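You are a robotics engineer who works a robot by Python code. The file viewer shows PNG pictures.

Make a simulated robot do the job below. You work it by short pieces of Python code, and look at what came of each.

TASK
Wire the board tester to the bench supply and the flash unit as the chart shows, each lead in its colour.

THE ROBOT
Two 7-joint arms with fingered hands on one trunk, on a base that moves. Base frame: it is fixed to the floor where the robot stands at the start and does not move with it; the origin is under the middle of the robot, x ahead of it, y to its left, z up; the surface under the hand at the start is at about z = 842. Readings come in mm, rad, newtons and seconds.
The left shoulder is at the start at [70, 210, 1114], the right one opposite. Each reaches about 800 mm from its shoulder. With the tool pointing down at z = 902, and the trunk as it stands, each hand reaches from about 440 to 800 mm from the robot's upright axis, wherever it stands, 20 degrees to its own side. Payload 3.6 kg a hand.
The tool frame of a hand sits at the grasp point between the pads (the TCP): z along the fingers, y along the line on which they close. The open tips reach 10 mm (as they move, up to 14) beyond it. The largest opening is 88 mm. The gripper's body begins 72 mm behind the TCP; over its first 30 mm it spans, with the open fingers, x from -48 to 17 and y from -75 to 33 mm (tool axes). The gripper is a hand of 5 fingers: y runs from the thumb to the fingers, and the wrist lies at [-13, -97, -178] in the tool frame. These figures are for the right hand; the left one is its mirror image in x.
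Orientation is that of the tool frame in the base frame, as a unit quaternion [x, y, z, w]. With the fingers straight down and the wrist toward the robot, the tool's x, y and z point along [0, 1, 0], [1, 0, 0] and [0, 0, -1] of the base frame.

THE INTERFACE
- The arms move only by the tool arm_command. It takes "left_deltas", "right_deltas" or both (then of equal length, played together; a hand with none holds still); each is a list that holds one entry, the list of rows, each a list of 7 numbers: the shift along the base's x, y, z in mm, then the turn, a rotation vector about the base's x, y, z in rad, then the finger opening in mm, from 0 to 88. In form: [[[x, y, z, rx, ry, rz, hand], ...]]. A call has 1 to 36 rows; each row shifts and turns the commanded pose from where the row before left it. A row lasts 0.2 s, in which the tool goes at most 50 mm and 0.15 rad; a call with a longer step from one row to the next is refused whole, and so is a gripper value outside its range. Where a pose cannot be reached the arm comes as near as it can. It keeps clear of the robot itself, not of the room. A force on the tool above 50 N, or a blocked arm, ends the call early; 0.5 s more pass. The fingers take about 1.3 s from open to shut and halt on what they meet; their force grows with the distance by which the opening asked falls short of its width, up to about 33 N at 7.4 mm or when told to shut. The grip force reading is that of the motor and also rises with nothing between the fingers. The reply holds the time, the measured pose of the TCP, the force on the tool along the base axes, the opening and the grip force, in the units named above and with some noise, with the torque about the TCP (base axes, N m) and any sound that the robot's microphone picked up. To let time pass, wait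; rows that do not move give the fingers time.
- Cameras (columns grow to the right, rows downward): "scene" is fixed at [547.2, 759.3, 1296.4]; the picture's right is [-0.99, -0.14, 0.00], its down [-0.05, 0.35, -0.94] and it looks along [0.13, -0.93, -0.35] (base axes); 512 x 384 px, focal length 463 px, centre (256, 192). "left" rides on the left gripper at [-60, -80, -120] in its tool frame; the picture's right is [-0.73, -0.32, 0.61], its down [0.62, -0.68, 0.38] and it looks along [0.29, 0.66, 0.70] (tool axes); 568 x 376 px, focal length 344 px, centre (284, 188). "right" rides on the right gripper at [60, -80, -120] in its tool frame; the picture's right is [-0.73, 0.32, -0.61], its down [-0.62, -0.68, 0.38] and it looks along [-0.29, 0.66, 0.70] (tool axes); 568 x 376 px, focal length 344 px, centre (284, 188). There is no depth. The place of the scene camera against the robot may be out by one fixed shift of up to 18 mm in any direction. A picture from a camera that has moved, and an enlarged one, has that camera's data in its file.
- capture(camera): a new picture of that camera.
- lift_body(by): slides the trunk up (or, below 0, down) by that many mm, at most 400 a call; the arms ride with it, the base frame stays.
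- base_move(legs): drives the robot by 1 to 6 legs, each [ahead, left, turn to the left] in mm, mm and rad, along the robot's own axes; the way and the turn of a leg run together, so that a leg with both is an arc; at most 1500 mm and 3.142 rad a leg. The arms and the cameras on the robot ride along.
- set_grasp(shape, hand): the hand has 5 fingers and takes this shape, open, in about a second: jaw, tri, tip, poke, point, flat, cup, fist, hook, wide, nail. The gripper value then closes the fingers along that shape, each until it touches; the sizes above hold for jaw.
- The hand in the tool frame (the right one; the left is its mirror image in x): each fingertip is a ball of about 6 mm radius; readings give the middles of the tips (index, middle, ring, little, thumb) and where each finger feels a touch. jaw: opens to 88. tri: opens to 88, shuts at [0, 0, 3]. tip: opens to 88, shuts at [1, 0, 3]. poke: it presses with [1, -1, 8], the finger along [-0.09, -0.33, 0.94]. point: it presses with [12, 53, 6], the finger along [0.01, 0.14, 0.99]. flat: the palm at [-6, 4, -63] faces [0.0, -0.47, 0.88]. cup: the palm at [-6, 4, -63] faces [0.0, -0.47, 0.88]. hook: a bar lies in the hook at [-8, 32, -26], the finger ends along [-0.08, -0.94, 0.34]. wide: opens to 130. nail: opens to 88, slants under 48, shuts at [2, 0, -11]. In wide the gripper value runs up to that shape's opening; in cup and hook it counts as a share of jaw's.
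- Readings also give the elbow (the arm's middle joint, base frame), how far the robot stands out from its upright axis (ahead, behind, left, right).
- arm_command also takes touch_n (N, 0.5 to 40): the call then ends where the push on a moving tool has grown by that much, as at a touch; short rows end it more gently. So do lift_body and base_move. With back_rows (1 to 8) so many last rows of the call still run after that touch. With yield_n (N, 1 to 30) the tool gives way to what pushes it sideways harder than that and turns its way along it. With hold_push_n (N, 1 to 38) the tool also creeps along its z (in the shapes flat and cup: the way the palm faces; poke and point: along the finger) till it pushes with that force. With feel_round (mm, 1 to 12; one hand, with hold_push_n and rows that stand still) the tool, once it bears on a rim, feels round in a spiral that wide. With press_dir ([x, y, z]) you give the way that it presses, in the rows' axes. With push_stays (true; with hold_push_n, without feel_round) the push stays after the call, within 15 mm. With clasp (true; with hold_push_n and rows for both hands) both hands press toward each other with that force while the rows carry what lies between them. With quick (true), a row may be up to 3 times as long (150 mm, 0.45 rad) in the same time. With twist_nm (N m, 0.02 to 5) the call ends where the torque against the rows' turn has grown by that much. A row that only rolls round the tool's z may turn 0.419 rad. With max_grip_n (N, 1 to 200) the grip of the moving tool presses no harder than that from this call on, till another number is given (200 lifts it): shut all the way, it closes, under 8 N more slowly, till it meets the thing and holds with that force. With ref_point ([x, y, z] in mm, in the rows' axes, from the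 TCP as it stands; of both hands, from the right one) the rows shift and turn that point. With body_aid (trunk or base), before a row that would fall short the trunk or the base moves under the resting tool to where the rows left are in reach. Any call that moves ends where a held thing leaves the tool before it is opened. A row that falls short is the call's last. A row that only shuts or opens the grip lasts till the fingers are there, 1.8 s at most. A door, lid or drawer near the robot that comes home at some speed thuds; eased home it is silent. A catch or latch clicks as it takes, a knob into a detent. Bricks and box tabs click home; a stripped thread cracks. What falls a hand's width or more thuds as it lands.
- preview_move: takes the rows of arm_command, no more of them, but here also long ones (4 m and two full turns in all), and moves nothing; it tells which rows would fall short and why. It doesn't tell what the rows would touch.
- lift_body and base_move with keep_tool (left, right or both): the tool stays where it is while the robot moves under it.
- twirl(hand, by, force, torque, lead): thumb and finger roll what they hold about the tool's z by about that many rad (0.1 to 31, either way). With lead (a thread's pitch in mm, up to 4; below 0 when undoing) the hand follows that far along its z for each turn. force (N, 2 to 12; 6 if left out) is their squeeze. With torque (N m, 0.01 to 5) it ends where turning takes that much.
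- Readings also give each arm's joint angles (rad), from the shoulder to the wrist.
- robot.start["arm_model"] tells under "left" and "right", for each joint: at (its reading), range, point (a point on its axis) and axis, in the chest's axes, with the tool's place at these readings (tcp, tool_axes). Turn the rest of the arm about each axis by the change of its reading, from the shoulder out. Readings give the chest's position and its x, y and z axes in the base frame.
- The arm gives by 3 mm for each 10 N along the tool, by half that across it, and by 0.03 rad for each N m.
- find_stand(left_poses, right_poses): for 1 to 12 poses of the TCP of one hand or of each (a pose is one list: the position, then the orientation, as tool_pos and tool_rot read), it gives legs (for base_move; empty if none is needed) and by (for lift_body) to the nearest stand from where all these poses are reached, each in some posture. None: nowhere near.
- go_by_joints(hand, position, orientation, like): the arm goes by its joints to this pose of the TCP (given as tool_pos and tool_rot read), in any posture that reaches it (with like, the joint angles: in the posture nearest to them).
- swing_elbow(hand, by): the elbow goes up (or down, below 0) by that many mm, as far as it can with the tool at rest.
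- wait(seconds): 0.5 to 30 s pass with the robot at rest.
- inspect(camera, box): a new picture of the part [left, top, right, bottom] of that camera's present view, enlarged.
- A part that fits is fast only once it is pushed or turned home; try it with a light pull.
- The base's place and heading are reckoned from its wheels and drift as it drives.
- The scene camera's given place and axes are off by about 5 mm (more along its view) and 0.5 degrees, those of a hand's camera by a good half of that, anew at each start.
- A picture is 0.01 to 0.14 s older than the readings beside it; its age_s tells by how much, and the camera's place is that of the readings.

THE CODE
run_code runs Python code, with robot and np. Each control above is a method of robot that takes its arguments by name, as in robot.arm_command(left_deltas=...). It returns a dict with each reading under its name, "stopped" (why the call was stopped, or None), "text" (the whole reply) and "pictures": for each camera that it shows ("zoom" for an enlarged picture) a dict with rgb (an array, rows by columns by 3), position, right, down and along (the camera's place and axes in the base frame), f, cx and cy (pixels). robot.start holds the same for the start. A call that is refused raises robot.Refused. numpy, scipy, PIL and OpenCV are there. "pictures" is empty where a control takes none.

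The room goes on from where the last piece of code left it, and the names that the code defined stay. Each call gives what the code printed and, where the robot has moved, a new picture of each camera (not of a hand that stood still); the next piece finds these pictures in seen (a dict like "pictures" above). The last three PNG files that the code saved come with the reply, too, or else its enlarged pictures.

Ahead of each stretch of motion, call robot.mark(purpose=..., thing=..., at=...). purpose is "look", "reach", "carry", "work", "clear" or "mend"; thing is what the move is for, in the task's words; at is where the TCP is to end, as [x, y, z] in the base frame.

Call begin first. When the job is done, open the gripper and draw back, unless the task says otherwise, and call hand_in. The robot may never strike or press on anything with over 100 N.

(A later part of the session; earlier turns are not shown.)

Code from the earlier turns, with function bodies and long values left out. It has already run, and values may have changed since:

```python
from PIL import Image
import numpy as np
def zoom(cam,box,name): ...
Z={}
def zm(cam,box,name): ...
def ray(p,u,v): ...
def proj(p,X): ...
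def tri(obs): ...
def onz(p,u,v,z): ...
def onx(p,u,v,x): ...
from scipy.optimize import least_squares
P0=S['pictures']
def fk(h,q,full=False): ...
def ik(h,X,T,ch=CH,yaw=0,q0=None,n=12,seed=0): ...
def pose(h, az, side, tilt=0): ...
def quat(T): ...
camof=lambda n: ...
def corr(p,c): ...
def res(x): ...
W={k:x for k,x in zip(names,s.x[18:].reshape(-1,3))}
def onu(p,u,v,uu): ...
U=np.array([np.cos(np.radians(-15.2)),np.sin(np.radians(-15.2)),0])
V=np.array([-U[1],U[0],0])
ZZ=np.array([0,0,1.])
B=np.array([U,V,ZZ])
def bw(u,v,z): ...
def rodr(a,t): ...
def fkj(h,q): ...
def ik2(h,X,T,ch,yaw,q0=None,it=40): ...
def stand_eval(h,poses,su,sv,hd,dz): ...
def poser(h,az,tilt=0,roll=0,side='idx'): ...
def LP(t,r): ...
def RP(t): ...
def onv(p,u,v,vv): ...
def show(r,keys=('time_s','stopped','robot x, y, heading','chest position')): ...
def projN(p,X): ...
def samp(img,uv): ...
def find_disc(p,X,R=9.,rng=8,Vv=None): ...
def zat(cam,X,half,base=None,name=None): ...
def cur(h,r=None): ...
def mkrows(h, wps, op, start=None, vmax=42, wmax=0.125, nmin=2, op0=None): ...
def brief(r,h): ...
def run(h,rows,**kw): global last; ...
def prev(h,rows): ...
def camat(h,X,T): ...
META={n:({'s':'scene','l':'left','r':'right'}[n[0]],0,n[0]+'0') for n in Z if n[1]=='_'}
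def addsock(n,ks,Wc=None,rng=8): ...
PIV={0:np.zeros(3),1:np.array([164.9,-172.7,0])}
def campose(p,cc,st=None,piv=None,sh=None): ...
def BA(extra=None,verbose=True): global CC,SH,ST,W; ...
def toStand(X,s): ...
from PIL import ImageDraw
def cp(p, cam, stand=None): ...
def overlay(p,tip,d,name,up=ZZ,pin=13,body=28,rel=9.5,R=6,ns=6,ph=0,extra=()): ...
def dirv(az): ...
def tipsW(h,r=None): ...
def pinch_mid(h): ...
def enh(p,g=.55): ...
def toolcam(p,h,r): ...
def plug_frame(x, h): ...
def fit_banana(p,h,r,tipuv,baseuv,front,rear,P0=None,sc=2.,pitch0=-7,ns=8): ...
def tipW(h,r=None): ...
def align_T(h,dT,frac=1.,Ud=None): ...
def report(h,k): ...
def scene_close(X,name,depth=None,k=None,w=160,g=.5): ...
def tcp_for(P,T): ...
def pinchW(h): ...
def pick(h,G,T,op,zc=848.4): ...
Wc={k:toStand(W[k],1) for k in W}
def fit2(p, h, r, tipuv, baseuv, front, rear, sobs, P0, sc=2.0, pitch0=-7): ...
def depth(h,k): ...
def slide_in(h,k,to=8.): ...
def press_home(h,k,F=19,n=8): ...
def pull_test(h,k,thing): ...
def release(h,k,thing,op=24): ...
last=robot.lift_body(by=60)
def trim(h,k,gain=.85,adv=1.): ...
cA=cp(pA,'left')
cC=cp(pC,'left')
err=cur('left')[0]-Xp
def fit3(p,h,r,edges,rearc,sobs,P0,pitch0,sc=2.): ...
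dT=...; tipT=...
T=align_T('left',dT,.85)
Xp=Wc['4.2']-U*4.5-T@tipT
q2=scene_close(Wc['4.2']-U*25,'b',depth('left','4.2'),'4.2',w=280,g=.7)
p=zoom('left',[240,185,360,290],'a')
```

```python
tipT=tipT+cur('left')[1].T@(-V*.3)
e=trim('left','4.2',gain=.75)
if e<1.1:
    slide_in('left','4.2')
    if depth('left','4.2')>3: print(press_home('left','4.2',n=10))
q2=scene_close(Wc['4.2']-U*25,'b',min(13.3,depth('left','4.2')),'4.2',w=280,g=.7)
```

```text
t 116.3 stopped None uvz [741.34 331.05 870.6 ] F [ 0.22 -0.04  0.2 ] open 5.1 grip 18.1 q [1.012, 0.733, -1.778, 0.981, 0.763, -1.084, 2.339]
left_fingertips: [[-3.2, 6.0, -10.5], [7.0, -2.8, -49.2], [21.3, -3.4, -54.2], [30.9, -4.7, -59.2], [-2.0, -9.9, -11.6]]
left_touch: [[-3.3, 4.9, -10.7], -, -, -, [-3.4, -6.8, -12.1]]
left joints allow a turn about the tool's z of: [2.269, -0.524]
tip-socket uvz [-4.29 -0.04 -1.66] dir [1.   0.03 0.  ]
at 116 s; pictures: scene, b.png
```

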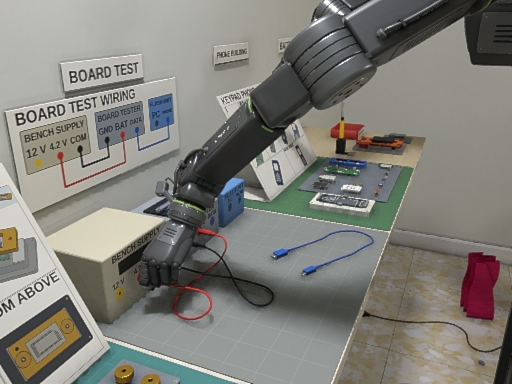

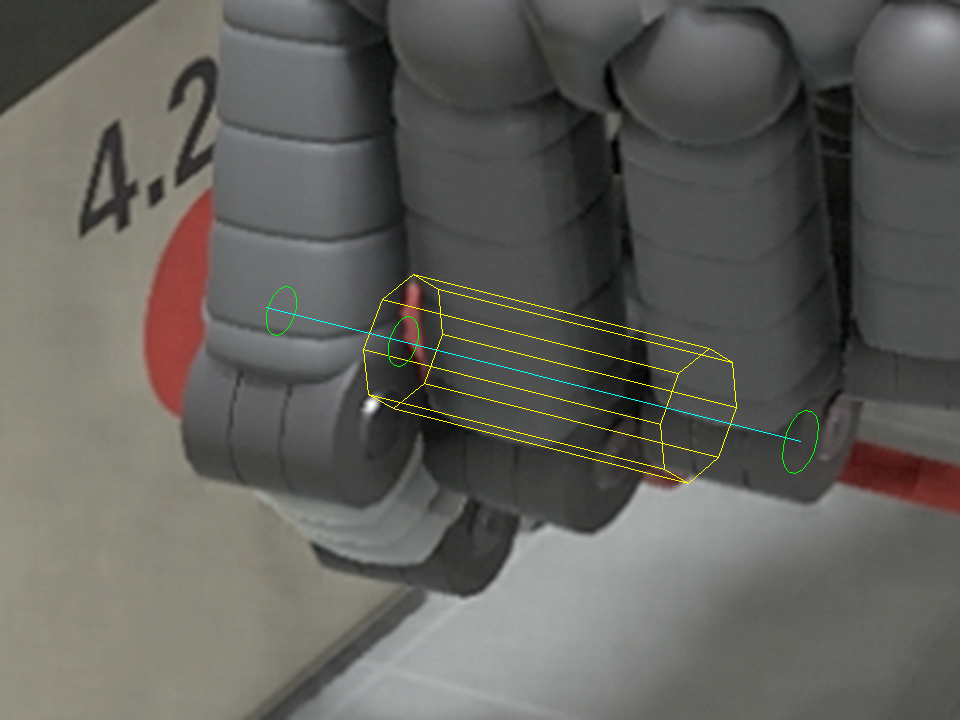

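```python
run('left',[[*(U*1.5+ZZ*.6),0,0,0,0]]+[[*(U*2),0,0,0,0]]*5,touch_n=3);report('left','4.2')
if depth('left','4.2')>3: print(press_home('left','4.2',F=20,n=10))
q2=scene_close(Wc['4.2']-U*25,'b',min(13.3,depth('left','4.2')),'4.2',w=280,g=.7)
```

```text
t 117.8 stopped stopped in row 5 (left hand): the force on the tool changed by as much as was asked; the commanded pose now lies on the row's line, as far along as the tool got uvz [747.06 331.36 872.1 ] F [-0.65  0.86 -0.8 ] open 4.5 grip 18.2 q [1.012, 0.721, -1.768, 0.953, 0.77, -1.08, 2.321]
left_fingertips: [[-3.2, 6.0, -10.5], [7.0, -2.8, -49.2], [21.3, -3.4, -54.2], [30.9, -4.7, -59.2], [-2.0, -9.5, -11.7]]
left_touch: [[-2.4, 4.6, -11.1], -, -, -, [-2.4, -6.6, -12.0]]
left joints allow a turn about the tool's z of: [2.269, -0.524]
stopped in row 5 (left hand): the force on the tool changed by as much as was asked; the commanded pose now lies on the row's line, as far along as the tool got
tip-socket uvz [ 1.43  0.33 -0.16] dir [1.   0.03 0.  ]
at 118 s; pictures: scene, left, b.png
```

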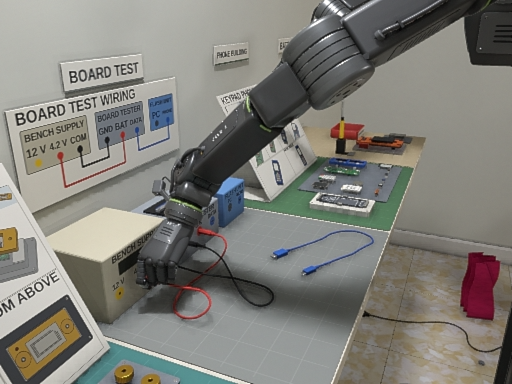

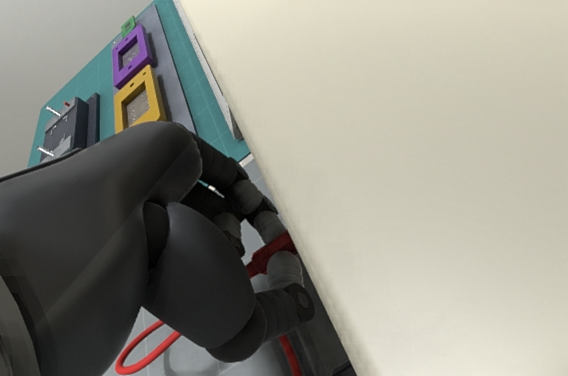

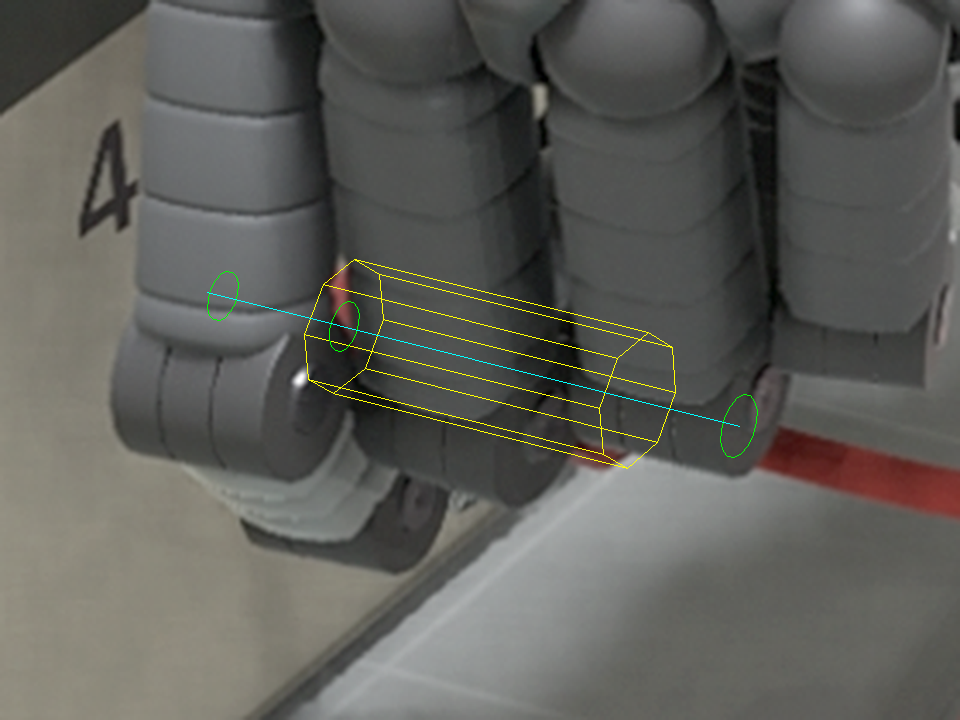

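```python
run('left',[[0,0,0,0,0,0,0]]*6,hold_push_n=7,press_dir=U.tolist());report('left','4.2')
q2=scene_close(Wc['4.2']-U*25,'b',min(13.3,depth('left','4.2')),'4.2',w=280,g=.7)
p=zoom('left',[240,185,360,290],'a');overlay(enh(cp(p,'left'),.7),Wc['4.2']+U*depth('left','4.2'),U,'a',R=5.4,ns=8,ph=np.pi/8,pin=13.3)
```

```text
t 119.4 stopped None uvz [749.52 329.54 872.9 ] F [-2.67  1.45 -0.2 ] open 4.4 grip 17.7 q [1.012, 0.707, -1.765, 0.93, 0.775, -1.077, 2.309]
left_mean force: [-1.63, 2.35, -0.21]
left_fingertips: [[-3.2, 6.0, -10.5], [7.0, -2.8, -49.2], [21.3, -3.4, -54.2], [30.9, -4.7, -59.2], [-2.0, -9.5, -11.7]]
left_touch: [[-3.0, 3.5, -10.4], -, -, -, [-1.7, -6.2, -11.6]]
left joints allow a turn about the tool's z of: [2.269, -0.524]
tip-socket uvz [ 3.87 -1.41  0.71] dir [1.   0.03 0.  ]
at 119 s; pictures: scene, b.png, a.png
```

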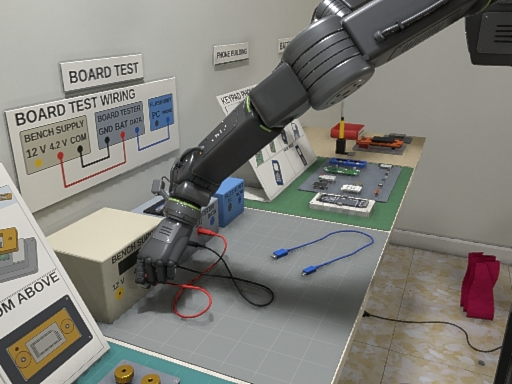

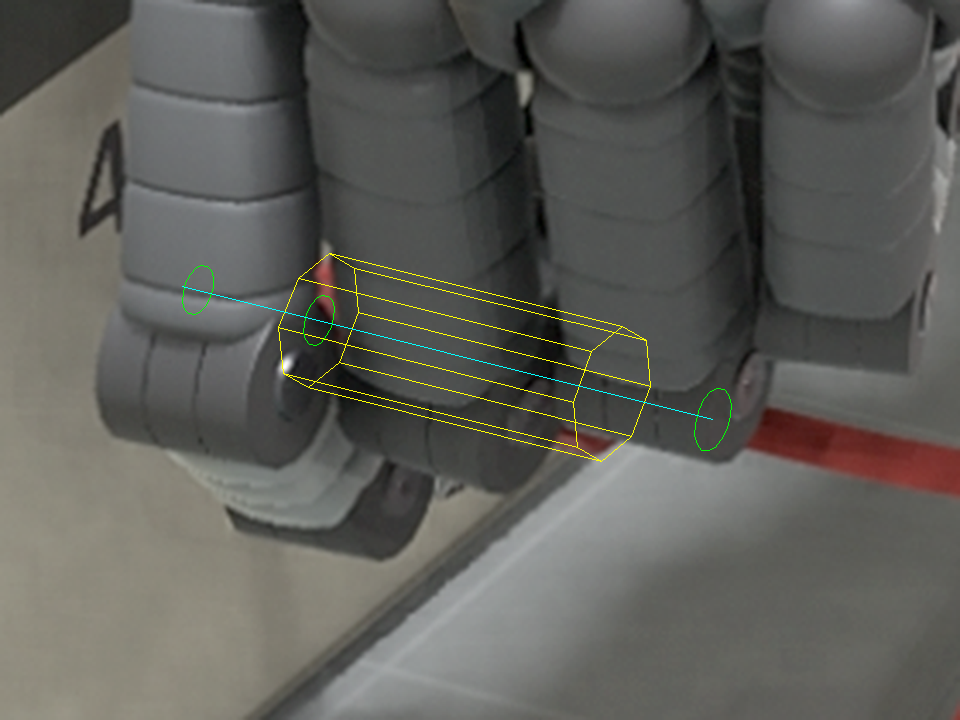

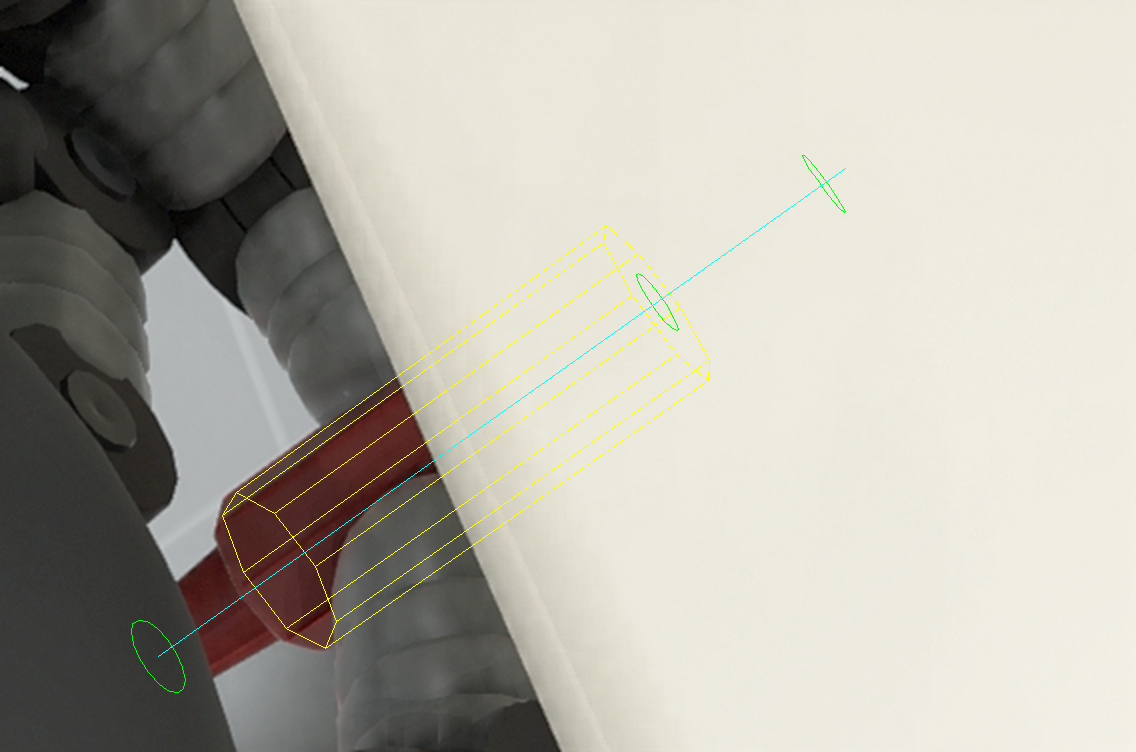

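```python
r=run('left',[[*(V*.5-ZZ*.2),0,0,0,0]]+[[0,0,0,0,0,0,0]]*10,hold_push_n=20,press_dir=U.tolist(),max_grip_n=25);report('left','4.2')
q2=scene_close(Wc['4.2']-U*25,'b',min(13.3,depth('left','4.2')-2.5),'4.2',w=280,g=.7)
```

```text
t 122.0 stopped None uvz [762.48 332.55 872.7 ] F [-13.54   0.26   0.3 ] open 5.0 grip 25.1 q [1.007, 0.641, -1.744, 0.798, 0.805, -1.045, 2.241]
left_mean force: [-8.48, 3.57, 0.26]
left_fingertips: [[-3.2, 6.0, -10.5], [7.0, -2.8, -49.2], [21.3, -3.4, -54.2], [30.9, -4.7, -59.2], [0.2, -9.4, -12.2]]
left_touch: [[-2.1, 3.3, -11.5], -, -, -, [0.1, -6.0, -11.7]]
left joints allow a turn about the tool's z of: [2.094, -0.349]
heard: snap
tip-socket uvz [16.83  1.58  0.5 ] dir [1.   0.03 0.  ]
at 122 s; pictures: scene, left, b.png
```

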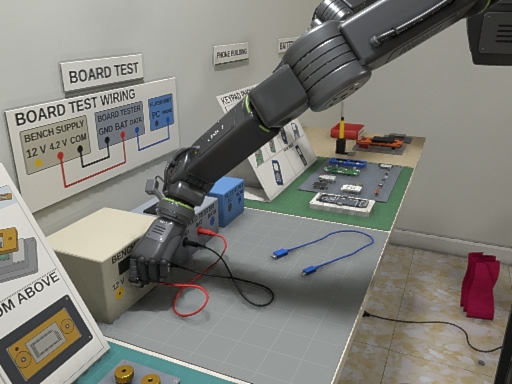

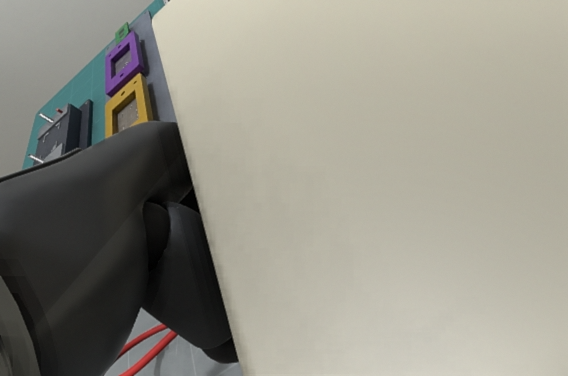

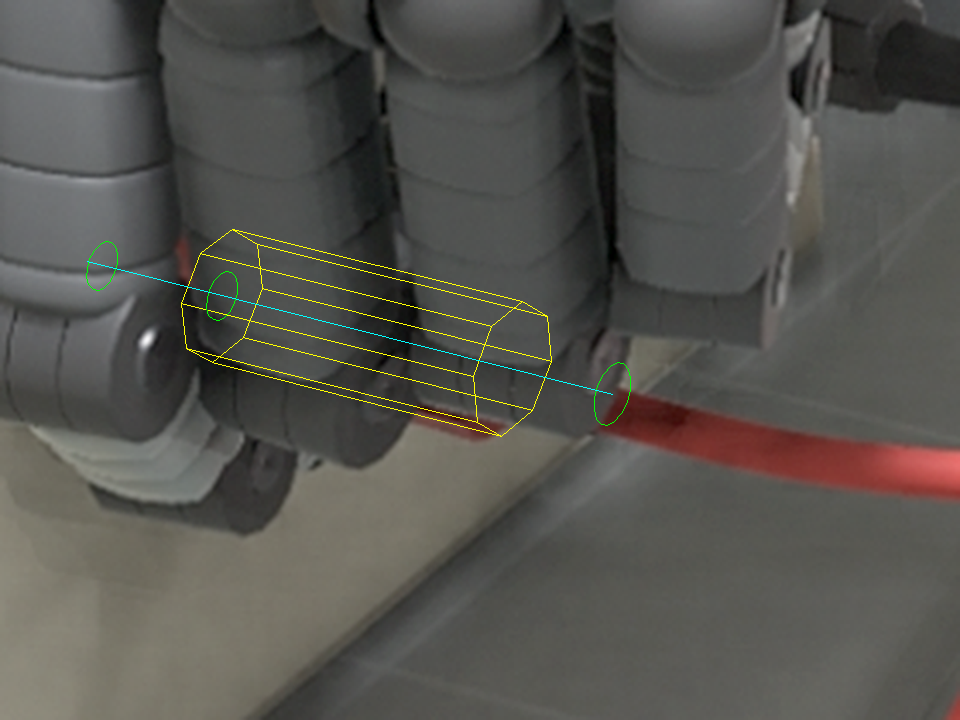

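```python
pull_test('left','4.2','red lead plug in 4.2 V')
pB=zoom('scene',[255,230,340,294],'a');sB=cp(pB,'scene',1)
def BP(h,t): return [(tcp_for(bw(607,92,848),poser(h,46,t)),poser(h,46,t)),(tcp_for(bw(535,132,848),poser(h,46,t)),poser(h,46,t))]+[(tcp_for(bw(u_,v_,884),poser(h,-15,t)),poser(h,-15,t)) for v_ in(81,-55) for u_ in(730,762)]
for t in(7,14):
  for su,sv,dz in((205,-120,260),(205,-250,260),(205,-320,260),(205,-380,240),(170,-300,260),(230,-380,260)):
    print('L',t,(su,sv,dz),np.array(stand_eval('left',BP('left',t),su,sv,-15.3,dz)))
  for su,sv,dz in((205,300,260),(205,350,260),(205,400,260),(170,370,260)):
    print('R',t,(su,sv,dz),np.array(stand_eval('right',BP('right',t),su,sv,-15.3,dz)))
```

```text
t 123.7 stopped None uvz [758.87 331.36 873.2 ] F [5.62 0.28 1.  ] open 5.0 grip 24.8 q [1.007, 0.679, -1.744, 0.874, 0.782, -1.065, 2.272]
left_mean force: [0.28, 1.1, 0.08]
left_fingertips: [[-3.2, 6.0, -10.5], [7.0, -2.8, -49.2], [21.3, -3.4, -54.2], [30.9, -4.7, -59.2], [-3.5, -9.8, -11.7]]
left_touch: [[-3.1, 3.7, -11.6], -, -, -, [-2.8, -7.0, -12.3]]
left joints allow a turn about the tool's z of: [2.094, -0.349]
tip-socket uvz [13.26  0.28  0.88] dir [ 1.    0.03 -0.  ]
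L 7 (205, -120, 260) [-1.   -1.    0.11  0.14  0.03 -1.  ]
L 7 (205, -250, 260) [-0.3  -0.3   0.19  0.24  0.1   0.13]
L 7 (205, -320, 260) [-0.16 -0.19  0.28  0.32  0.14  0.18]
L 7 (205, -380, 240) [-0.03 -0.09  0.34  0.38  0.16  0.2 ]
L 7 (170, -300, 260) [-0.06 -0.21  0.3   0.37  0.17  0.21]
L 7 (230, -380, 260) [-0.07 -0.1   0.34  0.39  0.15  0.2 ]
R 7 (205, 300, 260) [0.26 0.06 0.12 0.15 0.22 0.27]
R 7 (205, 350, 260) [0.37 0.17 0.15 0.19 0.29 0.34]
R 7 (205, 400, 260) [0.5  0.29 0.19 0.23 0.37 0.43]
R 7 (170, 370, 260) [ 0.48  0.27  0.21  0.26  0.38 -1.  ]
L 14 (205, -120, 260) [-1.   -1.    0.05  0.11  0.02  0.08]
L 14 (205, -250, 260) [-1.   -1.    0.15  0.22  0.04  0.11]
L 14 (205, -320, 260) [-0.23 -0.22  0.26  0.33  0.08  0.15]
L 14 (205, -380, 240) [-0.18 -0.15  0.35  0.41  0.12  0.19]
L 14 (170, -300, 260) [-0.24 -0.21  0.3   0.38  0.15  0.21]
L 14 (230, -380, 260) [-0.16 -0.11  0.35  0.41  0.09  0.16]
R 14 (205, 300, 260) [0.37 0.18 0.06 0.13 0.19 0.26]
R 14 (205, 350, 260) [0.49 0.28 0.1  0.17 0.28 0.35]
R 14 (205, 400, 260) [0.62 0.41 0.15 0.22 0.39 0.45]
R 14 (170, 370, 260) [0.59 0.38 0.19 0.26 0.39 0.48]
at 124 s; pictures: scene, left, a.png
```

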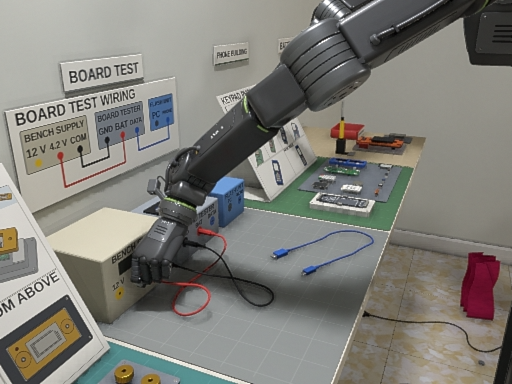

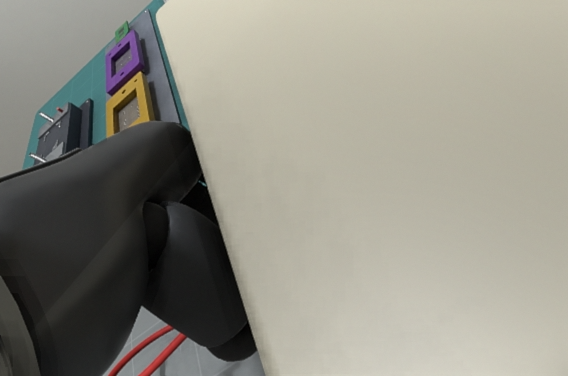

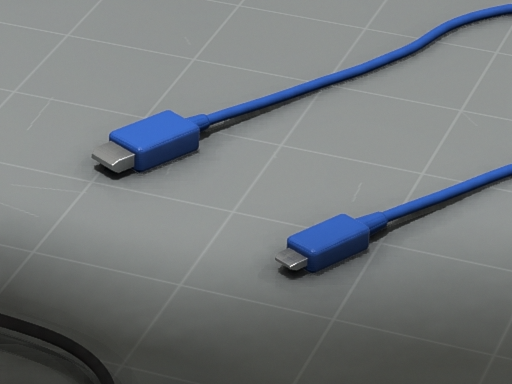

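```python
for X,T_ in BP('right',10):print(ik2('right',X,T_,bw(205,380,1374),np.radians(-15.3))[:2])
rows=release('left','4.2','red lead plug in 4.2 V')
X,Tm=cur('left');X1=X+np.sum(np.array(rows)[:,:3],0);Xe=bw(630,300,1080)
robot.mark(purpose='clear',thing='red lead plug in 4.2 V',at=Xe.tolist())
rows+=mkrows('left',[(Xe,poser('left',-35,7))],24,start=(X1,Tm),vmax=45)
pv=robot.preview_move(left_deltas=[rows])['text'];print(pv)
if pv.startswith('every'):
    run('left',rows,max_grip_n=5)
    q=scene_close(Wc['4.2']-U*20,'b',13.3,'4.2',w=280,g=.8)
    Image.fromarray(zoom('scene',[110,205,300,347],'a')['rgb']).resize((1024,768),Image.LANCZOS).save('a.png')
```

```text
(np.float64(0.49828733466789576), array([ 0.76,  0.96, -1.84,  1.71, -0.1 , -0.92,  2.3 ]))
(np.float64(0.2903586254232302), array([ 0.58,  0.96, -1.78,  1.89, -0.24, -1.12,  2.34]))
(np.float64(0.1554592767488996), array([ 1.17,  0.49, -2.09,  1.16,  0.9 , -1.26,  2.75]))
(np.float64(0.2101860987171602), array([ 1.16,  0.4 , -2.08,  0.96,  0.96, -1.2 ,  2.63]))
(np.float64(0.34129887821952676), array([ 1.09,  0.72, -1.95,  1.05,  0.81, -1.07,  2.5 ]))
(np.float64(0.3993552996388201), array([ 1.08,  0.6 , -1.94,  0.82,  0.9 , -1.01,  2.38]))
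every row is in reach
left fingertips at the last pose, as now bent (base frame): [[690.0, 129.0, 1091.0], [673.0, 130.0, 1128.0], [660.0, 138.0, 1132.0], [650.0, 142.0, 1135.0], [680.0, 116.0, 1092.0]]
t 127.3 stopped None uvz [ 629.26  299.98 1079.6 ] F [ 0.07  0.12 -0.2 ] open 25.0 grip 0.0 q [1.78, 1.401, -2.234, 2.157, 0.695, -1.419, 2.236]
left_fingertips: [[-1.4, 17.9, -10.1], [7.1, -3.3, -39.2], [21.2, -5.7, -46.5], [30.2, -7.1, -52.0], [-2.1, -18.9, -12.0]]
left joints allow a turn about the tool's z of: [1.222, -0.175]
at 127 s; pictures: scene, left, b.png, a.png
```

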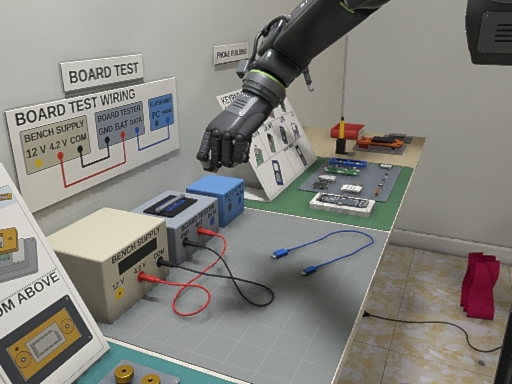

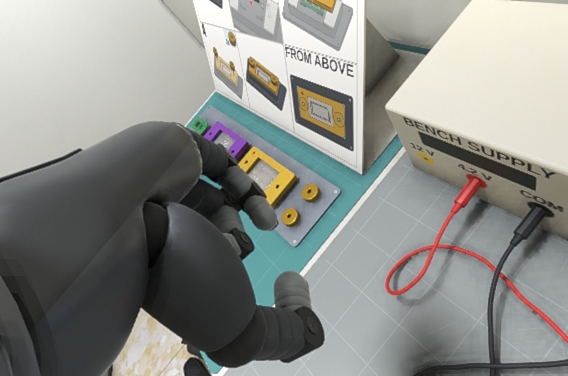

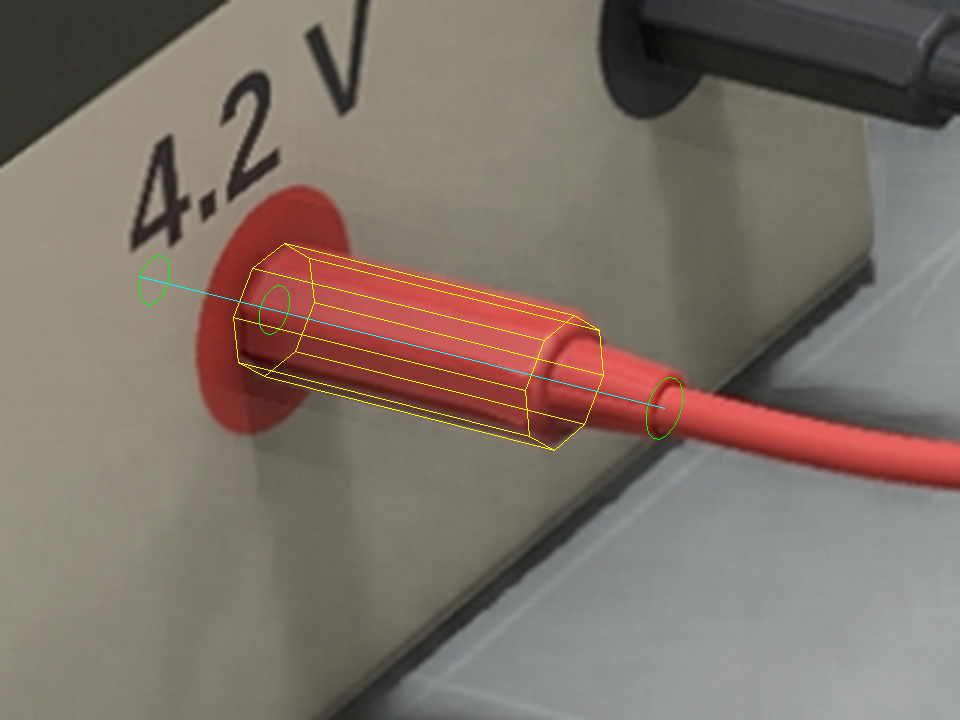

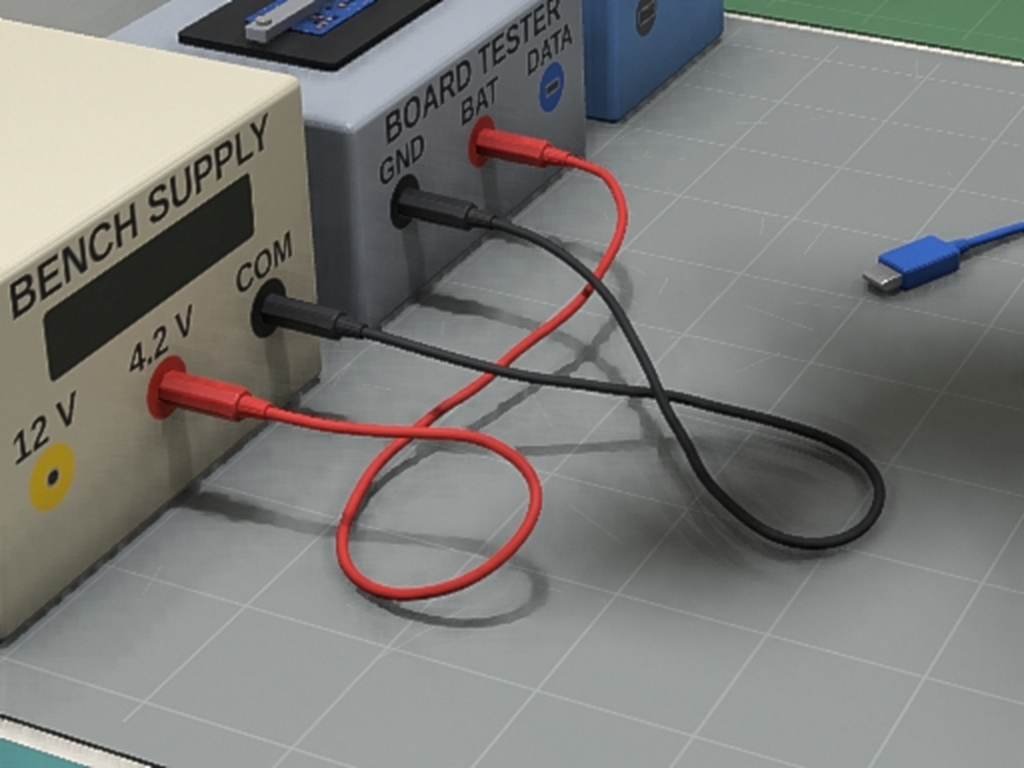

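```python
print('elbow at new stand',B@np.array(last['left_elbow'])+[0,500,0],'scene cam',B@cp(P0['scene'],'scene',1)['position'],last['stands out'])
USB={'A':dict(mw=12,mh=4.5,ml=10,bw=16,bh=9,bl=26,rl=10),'C':dict(mw=8.4,mh=2.6,ml=7,bw=12.5,bh=7.5,bl=24,rl=10)}
def usb_lines(m,tip,d,up=ZZ):
    d=d/np.linalg.norm(d);a=np.cross(up,d);a/=np.linalg.norm(a);b=np.cross(d,a);L=[]
    def box(s0,s1,w,h,c):
        r=[np.array([tip-d*s+a*sx*w/2+b*sy*h/2 for sx,sy in((1,1),(-1,1),(-1,-1),(1,-1),(1,1))]) for s in(s0,s1)]
        L.extend([(r[0],c),(r[1],c)]+[(np.array([r[0][i],r[1][i]]),c) for i in range(4)])
    box(1.2,m['ml'],m['mw'],m['mh'],'lime');box(m['ml'],m['ml']+m['bl'],m['bw'],m['bh'],'yellow')
    L.append((np.array([tip,tip-d*(m['ml']+m['bl']+m['rl'])]),'cyan'));L.append((np.array([tip+a*(m['mw']/2-.8),tip-a*(m['mw']/2-.8)]),'cyan'));return L
def overlayU(p,items,name,extra=()):
    im=Image.fromarray(p['rgb']).resize((p['rgb'].shape[1]*2,p['rgb'].shape[0]*2),Image.LANCZOS);dr=ImageDraw.Draw(im)
    for it in items:
        for X,c in usb_lines(*it):dr.line([tuple(x) for x in 2*projN(p,X)],fill=c,width=1)
    for X in extra:
        u,v=2*proj(p,X);dr.ellipse([u-3,v-3,u+3,v+3],outline='magenta')
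    im.save(name+'.png')
ZT=841.8
# (camera, along key, side(+left), up, uv); keys: t tip, c chamfer, f body front, r body rear, e tail
OA=[(cA,'f',-1,1,(134,173)),(cA,'f',1,1,(161,266)),(cA,'r',1,1,(431,158)),(cA,'r',-1,1,(391,60)),(cA,'f',1,-1,(179,318)),(cA,'r',1,-1,(445,212)),(cA,'c',-1,1,(76,223)),(cA,'c',1,1,(92,299)),(cA,'c',1,-1,(102,326)),(cA,'e',0,0,(521,92)),
    (sB,'f',-1,1,(111,134)),(sB,'f',1,1,(137,151)),(sB,'r',1,1,(198,127)),(sB,'r',-1,1,(168,111)),(sB,'f',1,-1,(138,170)),(sB,'e',0,0,(208,119))]
OC=[(cC,'f',-1,1,(95,153)),(cC,'f',1,1,(123,248)),(cC,'r',1,1,(392,187)),(cC,'r',-1,1,(351,84)),(cC,'f',1,-1,(136,279)),(cC,'r',1,-1,(401,219)),(cC,'c',-1,1,(48,190)),(cC,'c',1,1,(63,258)),(cC,'c',1,-1,(69,268)),(cC,'e',0,0,(520,115)),
    (sB,'f',-1,1,(289,240)),(sB,'f',1,1,(310,255)),(sB,'r',1,1,(367,229)),(sB,'r',-1,1,(344,215)),(sB,'f',1,-1,(311,271)),(sB,'e',0,0,(384,217))]
def usb_pt(m,tip,d,a,b,key,sx,sy,ins=.4):
    if key in'tc':return tip-d*(1.2 if key=='c' else 0)+a*sx*m['mw']/2+b*sy*m['mh']/2
    if key=='m':return tip-d*m['ml']+a*sx*m['mw']/2+b*sy*m['mh']/2
    if key=='e':return tip-d*(m['ml']+m['bl']+m['rl'])
    s=m['ml']+ins if key=='f' else m['ml']+m['bl']-ins
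    return tip-d*s+a*sx*(m['bw']/2-ins)+b*sy*(m['bh']/2-ins)
UP={}
for k,O in(('A',OA),('C',OC)):
    ks=list(USB[k]);t0=Wc[k+'tip']
    def res(x):
        m=dict(zip(ks,x[4:11]));d=dirv(x[3]);a=np.cross(ZZ,d);r=[]
        for c,key,sx,sy,uv in O:
            X=usb_pt(m,x[:3],d,a,ZZ,key,sx,sy)+(x[11:14] if c is sB else 0);r.append((proj(c,X)-uv)*np.linalg.norm(X-c['position'])/c['f']/.3)
        return np.concatenate(r+[[(x[2]-m['bh']/2-ZT)/.3],x[11:14]/.6])
    s=least_squares(res,np.r_[t0,46,[USB[k][i] for i in ks],0,0,0]);USB[k]=dict(zip(ks,s.x[4:11].round(1)));UP[k]=(s.x[:3],s.x[3])
    print(k,round(s.cost,1),B@s.x[:3],s.x[3],{a:float(b) for a,b in USB[k].items()})
overlayU(cA,[(USB['A'],UP['A'][0],dirv(UP['A'][1]))],'a');overlayU(cC,[(USB['C'],UP['C'][0],dirv(UP['C'][1]))],'b')
```

```text
elbow at new stand [ 353.15  889.42 1374.  ] scene cam [ 326.43  875.33 1289.15] [591.0, 267.0, 580.0, 499.0]
A 12.3 [625.94 113.56 846.03] 46.345528104459504 {'mw': 12.4, 'mh': 4.1, 'ml': 8.5, 'bw': 15.9, 'bh': 8.4, 'bl': 27.6, 'rl': 9.9}
C 18.1 [549.64 152.09 845.41] 46.5578855580461 {'mw': 8.1, 'mh': 2.7, 'ml': 6.7, 'bw': 12.0, 'bh': 7.3, 'bl': 25.4, 'rl': 12.1}
at 127 s; pictures: a.png, b.png
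```

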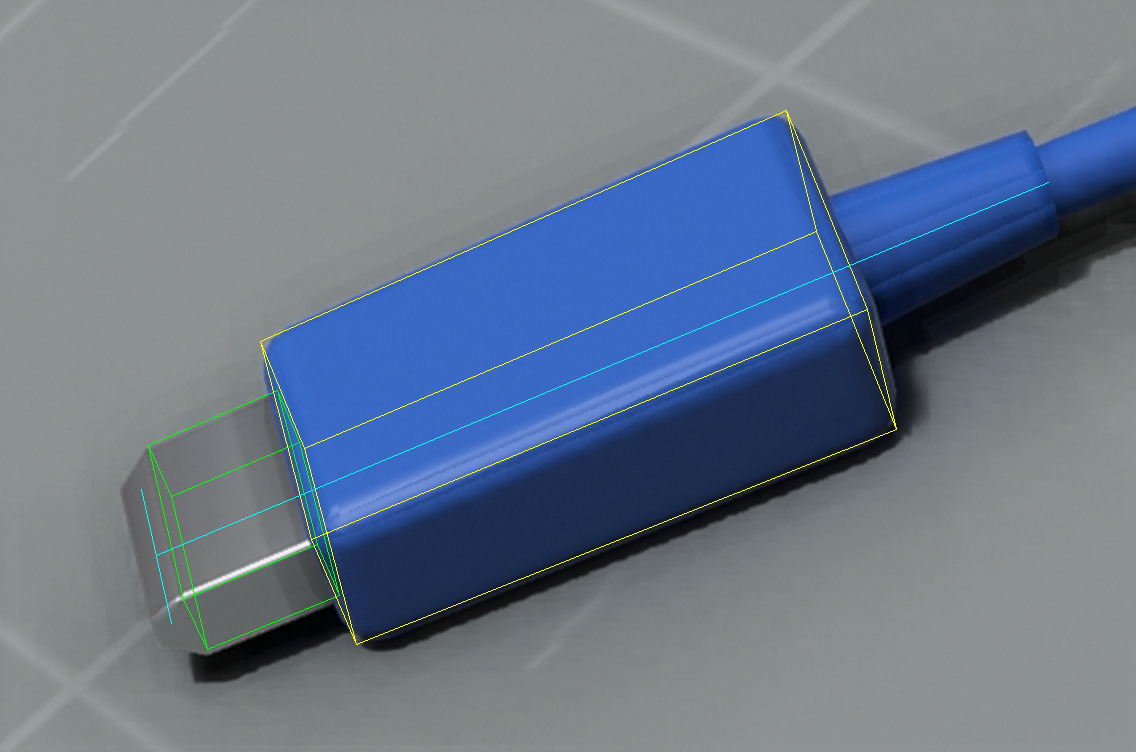

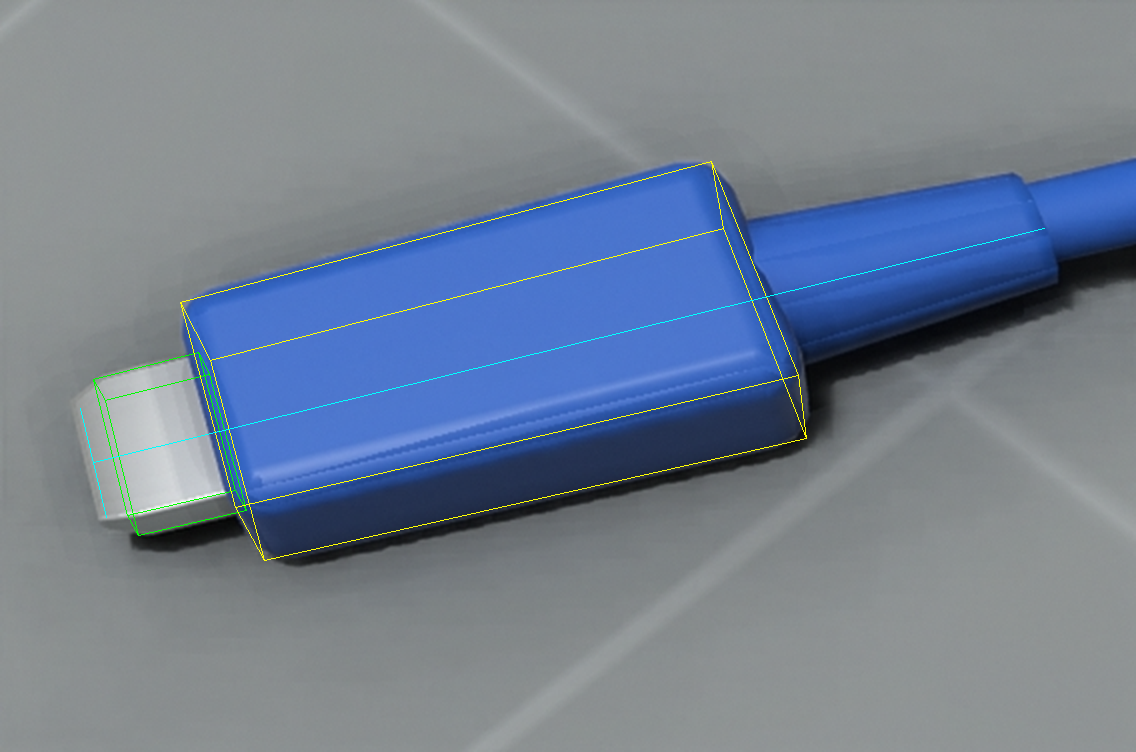

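```python
USB={'A':dict(mw=12,mh=4.4,ml=9.2,bw=16,bh=8.8,bl=27.8,rl=10),'C':dict(mw=8.3,mh=2.6,ml=7.,bw=12.1,bh=7.5,bl=25.6,rl=12)}
Xe=bw(660,70,1125)
robot.mark(purpose='clear',thing='left hand out of the way',at=Xe.tolist())
rows=mkrows('left',[(Xe,poser('left',-100,0))],24,vmax=45)
pv=robot.preview_move(left_deltas=[rows])['text'];print(pv)
if pv.startswith('every'):
    run('left',rows);el=B@np.array(last['left_elbow'])+[0,495,0];print(el,np.linalg.norm(el-[326,875,1289]))
    if np.linalg.norm(el-[326,875,1289])>150:
        robot.mark(purpose='reach',thing='blue lead, large plug',at=bw(608,93,838).tolist())
        last=robot.base_move(legs=[[0,495,0]]);print(last['text'])
```

```text
every row is in reach
left fingertips at the last pose, as now bent (base frame): [[671.0, -111.0, 1137.0], [652.0, -98.0, 1166.0], [651.0, -84.0, 1172.0], [652.0, -75.0, 1178.0], [634.0, -104.0, 1138.0]]
t 130.4 stopped None uvz [ 657.77   69.18 1126.1 ] F [-0.04 -0.63  0.  ] open 25.0 grip 0.0 q [1.874, 0.958, -2.194, 2.328, 0.74, -1.183, 1.707]
left_fingertips: [[-1.4, 17.9, -10.1], [7.1, -3.3, -39.2], [21.2, -5.7, -46.5], [30.2, -7.1, -52.0], [-2.1, -18.9, -12.0]]
left joints allow a turn about the tool's z of: [0.873, -1.745]
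[ 469.16  823.6  1419.6 ] 200.47877707865376
time_s: 134.0
left_tool_pos: [777.4, 364.3, 1125.4]
left_tool_rot: [0.766, 0.643, -0.001, -0.001]
left_ft_force: [0.1, 0.9, 0.8]
left_wrist_torque: [0.03, -0.02, 0.0]
left_opening: 25.0
left_grip_force: 0.0
left_shape: nail
left_fingertips: [[-1.4, 17.9, -10.1], [7.1, -3.3, -39.2], [21.2, -5.7, -46.5], [30.2, -7.1, -52.0], [-2.1, -18.9, -12.0]]
left_joint angles: [1.874, 0.962, -2.194, 2.33, 0.74, -1.183, 1.705]
left_elbow: [663.5, 661.5, 1419.0]
right_tool_pos: [753.4, -11.1, 1120.6]
right_tool_rot: [0.796, 0.606, -0.002, 0.0]
right_ft_force: [-0.2, 0.4, 0.0]
right_wrist_torque: [0.03, 0.03, 0.0]
right_opening: 87.6
right_grip_force: 0.0
right_shape: jaw
right_fingertips: [[5.1, 49.2, 2.2], [-8.6, 49.6, 3.2], [-22.4, 49.8, 0.1], [-35.4, 47.4, -15.7], [0.3, -50.5, 0.8]]
right_joint angles: [1.721, 0.871, -2.009, 2.028, 0.833, -1.054, 1.436]
right_elbow: [455.8, -192.5, 1397.8]
trunk travel left (down, up): [-912.0, 28.0]
robot x, y, heading: [292.8, 295.4, -0.263]
stands out: [591.0, 267.0, 522.0, 499.0]
chest position: [295.0, 299.9, 1376.0]
chest axes: [[0.9644, -0.2644, -0.0027], [0.2644, 0.9644, -0.0009], [0.0029, 0.0002, 1.0]]
at 134 s; pictures: scene, right, left
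```

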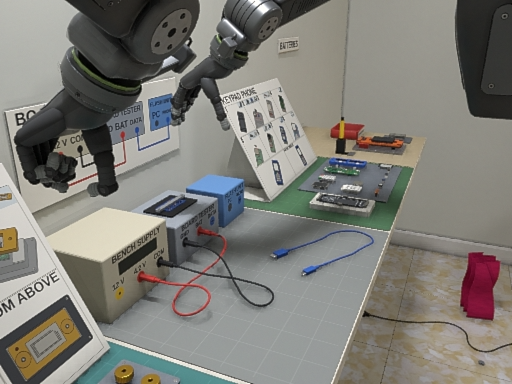

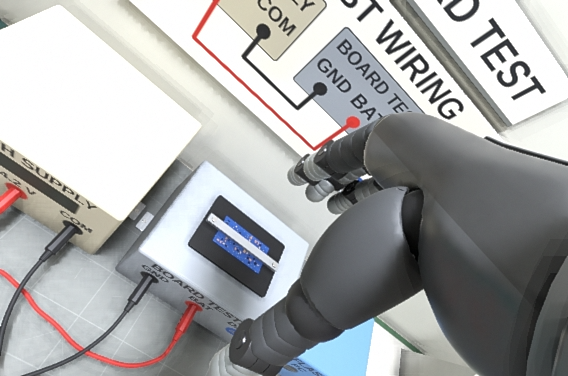

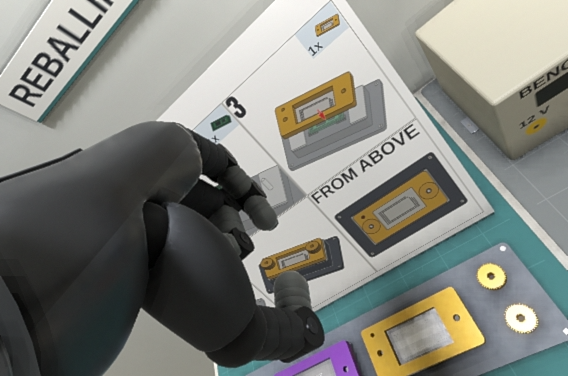

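```python
PIV[2]=np.array([292.8,295.4,0]);ST[2]=ST[1].copy();STAND=2
Z['l10']=zoom('left',[490,90,568,160],'a');META['l10']=('left',2,'l10')
Wc={k:toStand(W[k],2) for k in W}
addsock('l10',('12V',),Wc,10)
Pt=np.array([2.2,-.3,-11.3])
tipA,azA=UP['A'];G=tipA-dirv(azA)*27;G[2]=848
for off,az_ in((bw(20,20,130),52),(bw(10,10,90),50),(bw(0,0,50),46),(bw(0,0,21),46)):
    T=poser('right',az_,10);c=camat('right',tcp_for(G+off,T),T);print(B@off,{k:proj(c,Wc[k]).round() for k in('BAT','DATA','PC','PHONE','Atip','Ctip')})
last=robot.set_grasp(shape='nail',hand='right');brief(last,'right')
```

```text
l10 12V [ 0.82 -2.77 10.16] 6.4
[ 20.  20. 130.] {'BAT': array([199., 118.]), 'DATA': array([260., 138.]), 'PC': array([338., 163.]), 'PHONE': array([378., 177.]), 'Atip': array([188., 323.]), 'Ctip': array([ 97., 470.])}
[10. 10. 90.] {'BAT': array([195.,  68.]), 'DATA': array([263.,  92.]), 'PC': array([348., 123.]), 'PHONE': array([391., 139.]), 'Atip': array([192., 292.]), 'Ctip': array([ 91., 458.])}
[ 0.  0. 50.] {'BAT': array([181.,   2.]), 'DATA': array([260.,  33.]), 'PC': array([354.,  70.]), 'PHONE': array([400.,  88.]), 'Atip': array([194., 255.]), 'Ctip': array([ 84., 451.])}
[ 0.  0. 21.] {'BAT': array([194., -43.]), 'DATA': array([279.,  -4.]), 'PC': array([378.,  42.]), 'PHONE': array([425.,  64.]), 'Atip': array([212., 233.]), 'Ctip': array([ 88., 459.])}
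t 134.9 stopped None uvz [ 729.7   186.23 1120.  ] F [ 0.17  0.15 -0.1 ] open 85.9 grip 0.1 q [1.721, 0.873, -2.009, 2.028, 0.833, -1.054, 1.436]
right_fingertips: [[0.3, 47.7, 2.2], [-8.4, -3.0, -35.7], [-20.9, -7.1, -42.5], [-29.7, -6.3, -47.5], [0.3, -50.5, 0.8]]
at 135 s; pictures: scene, a.png
```

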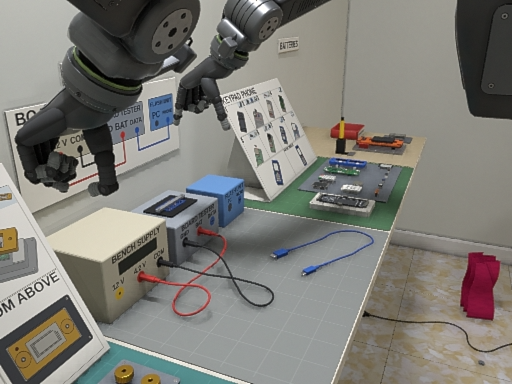

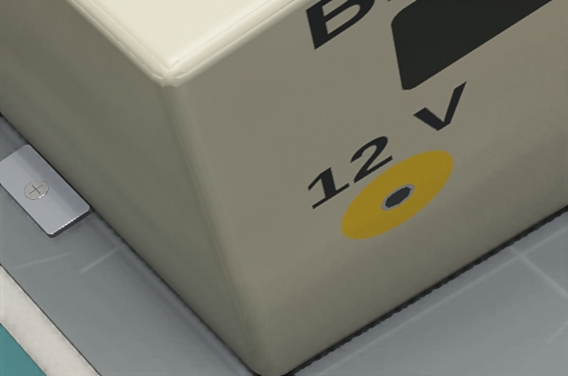

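```python
T=poser('right',azA,9)
robot.mark(purpose='reach',thing='blue lead, large plug',at=tcp_for(G,T).tolist())
rows=mkrows('right',[(tcp_for(G+bw(30,25,150),T),poser('right',55,6)),(tcp_for(G+ZZ*55,T),T)],26,op0=80)
pv=robot.preview_move(right_deltas=[rows+[[0,0,-56,0,0,0,26]]])['text'];print(pv)
if pv.startswith('every'):
    run('right',rows);print(B@(pinchW('right')-G))
    Z['r2']=zoom('right',[235,10,425,136],'a');Z['r2A']=zoom('right',[160,215,280,305],'b');META['r2']=META['r2A']=('right',2,'r2')
    addsock('r2',('DATA','PC','PHONE'),Wc,8)
```

```text
every row is in reach
right fingertips at the last pose, as now bent (base frame): [[649.0, -108.0, 835.0], [603.0, -82.0, 871.0], [590.0, -90.0, 875.0], [583.0, -97.0, 879.0], [578.0, -40.0, 836.0]]
t 137.9 stopped None uvz [614.1   87.68 892.3 ] F [-0.23  0.46  0.2 ] open 26.1 grip 0.1 q [1.082, 1.009, -2.115, 1.925, 0.014, -1.026, 2.334]
right_fingertips: [[2.3, 19.0, -11.1], [-8.5, -3.3, -40.0], [-21.1, -6.2, -45.8], [-30.9, -7.0, -51.6], [0.1, -18.4, -10.0]]
right joints allow a turn about the tool's z of: [1.222, -1.047]
[ 0.9  -1.62 55.8 ]
r2 DATA [-4.49 -2.65 10.31] 7.8
r2 PC [-6.23 -2.66 10.29] 7.6
r2 PHONE [-7.22 -2.75 10.32] 5.4
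at 138 s; pictures: scene, right, a.png, b.png
```

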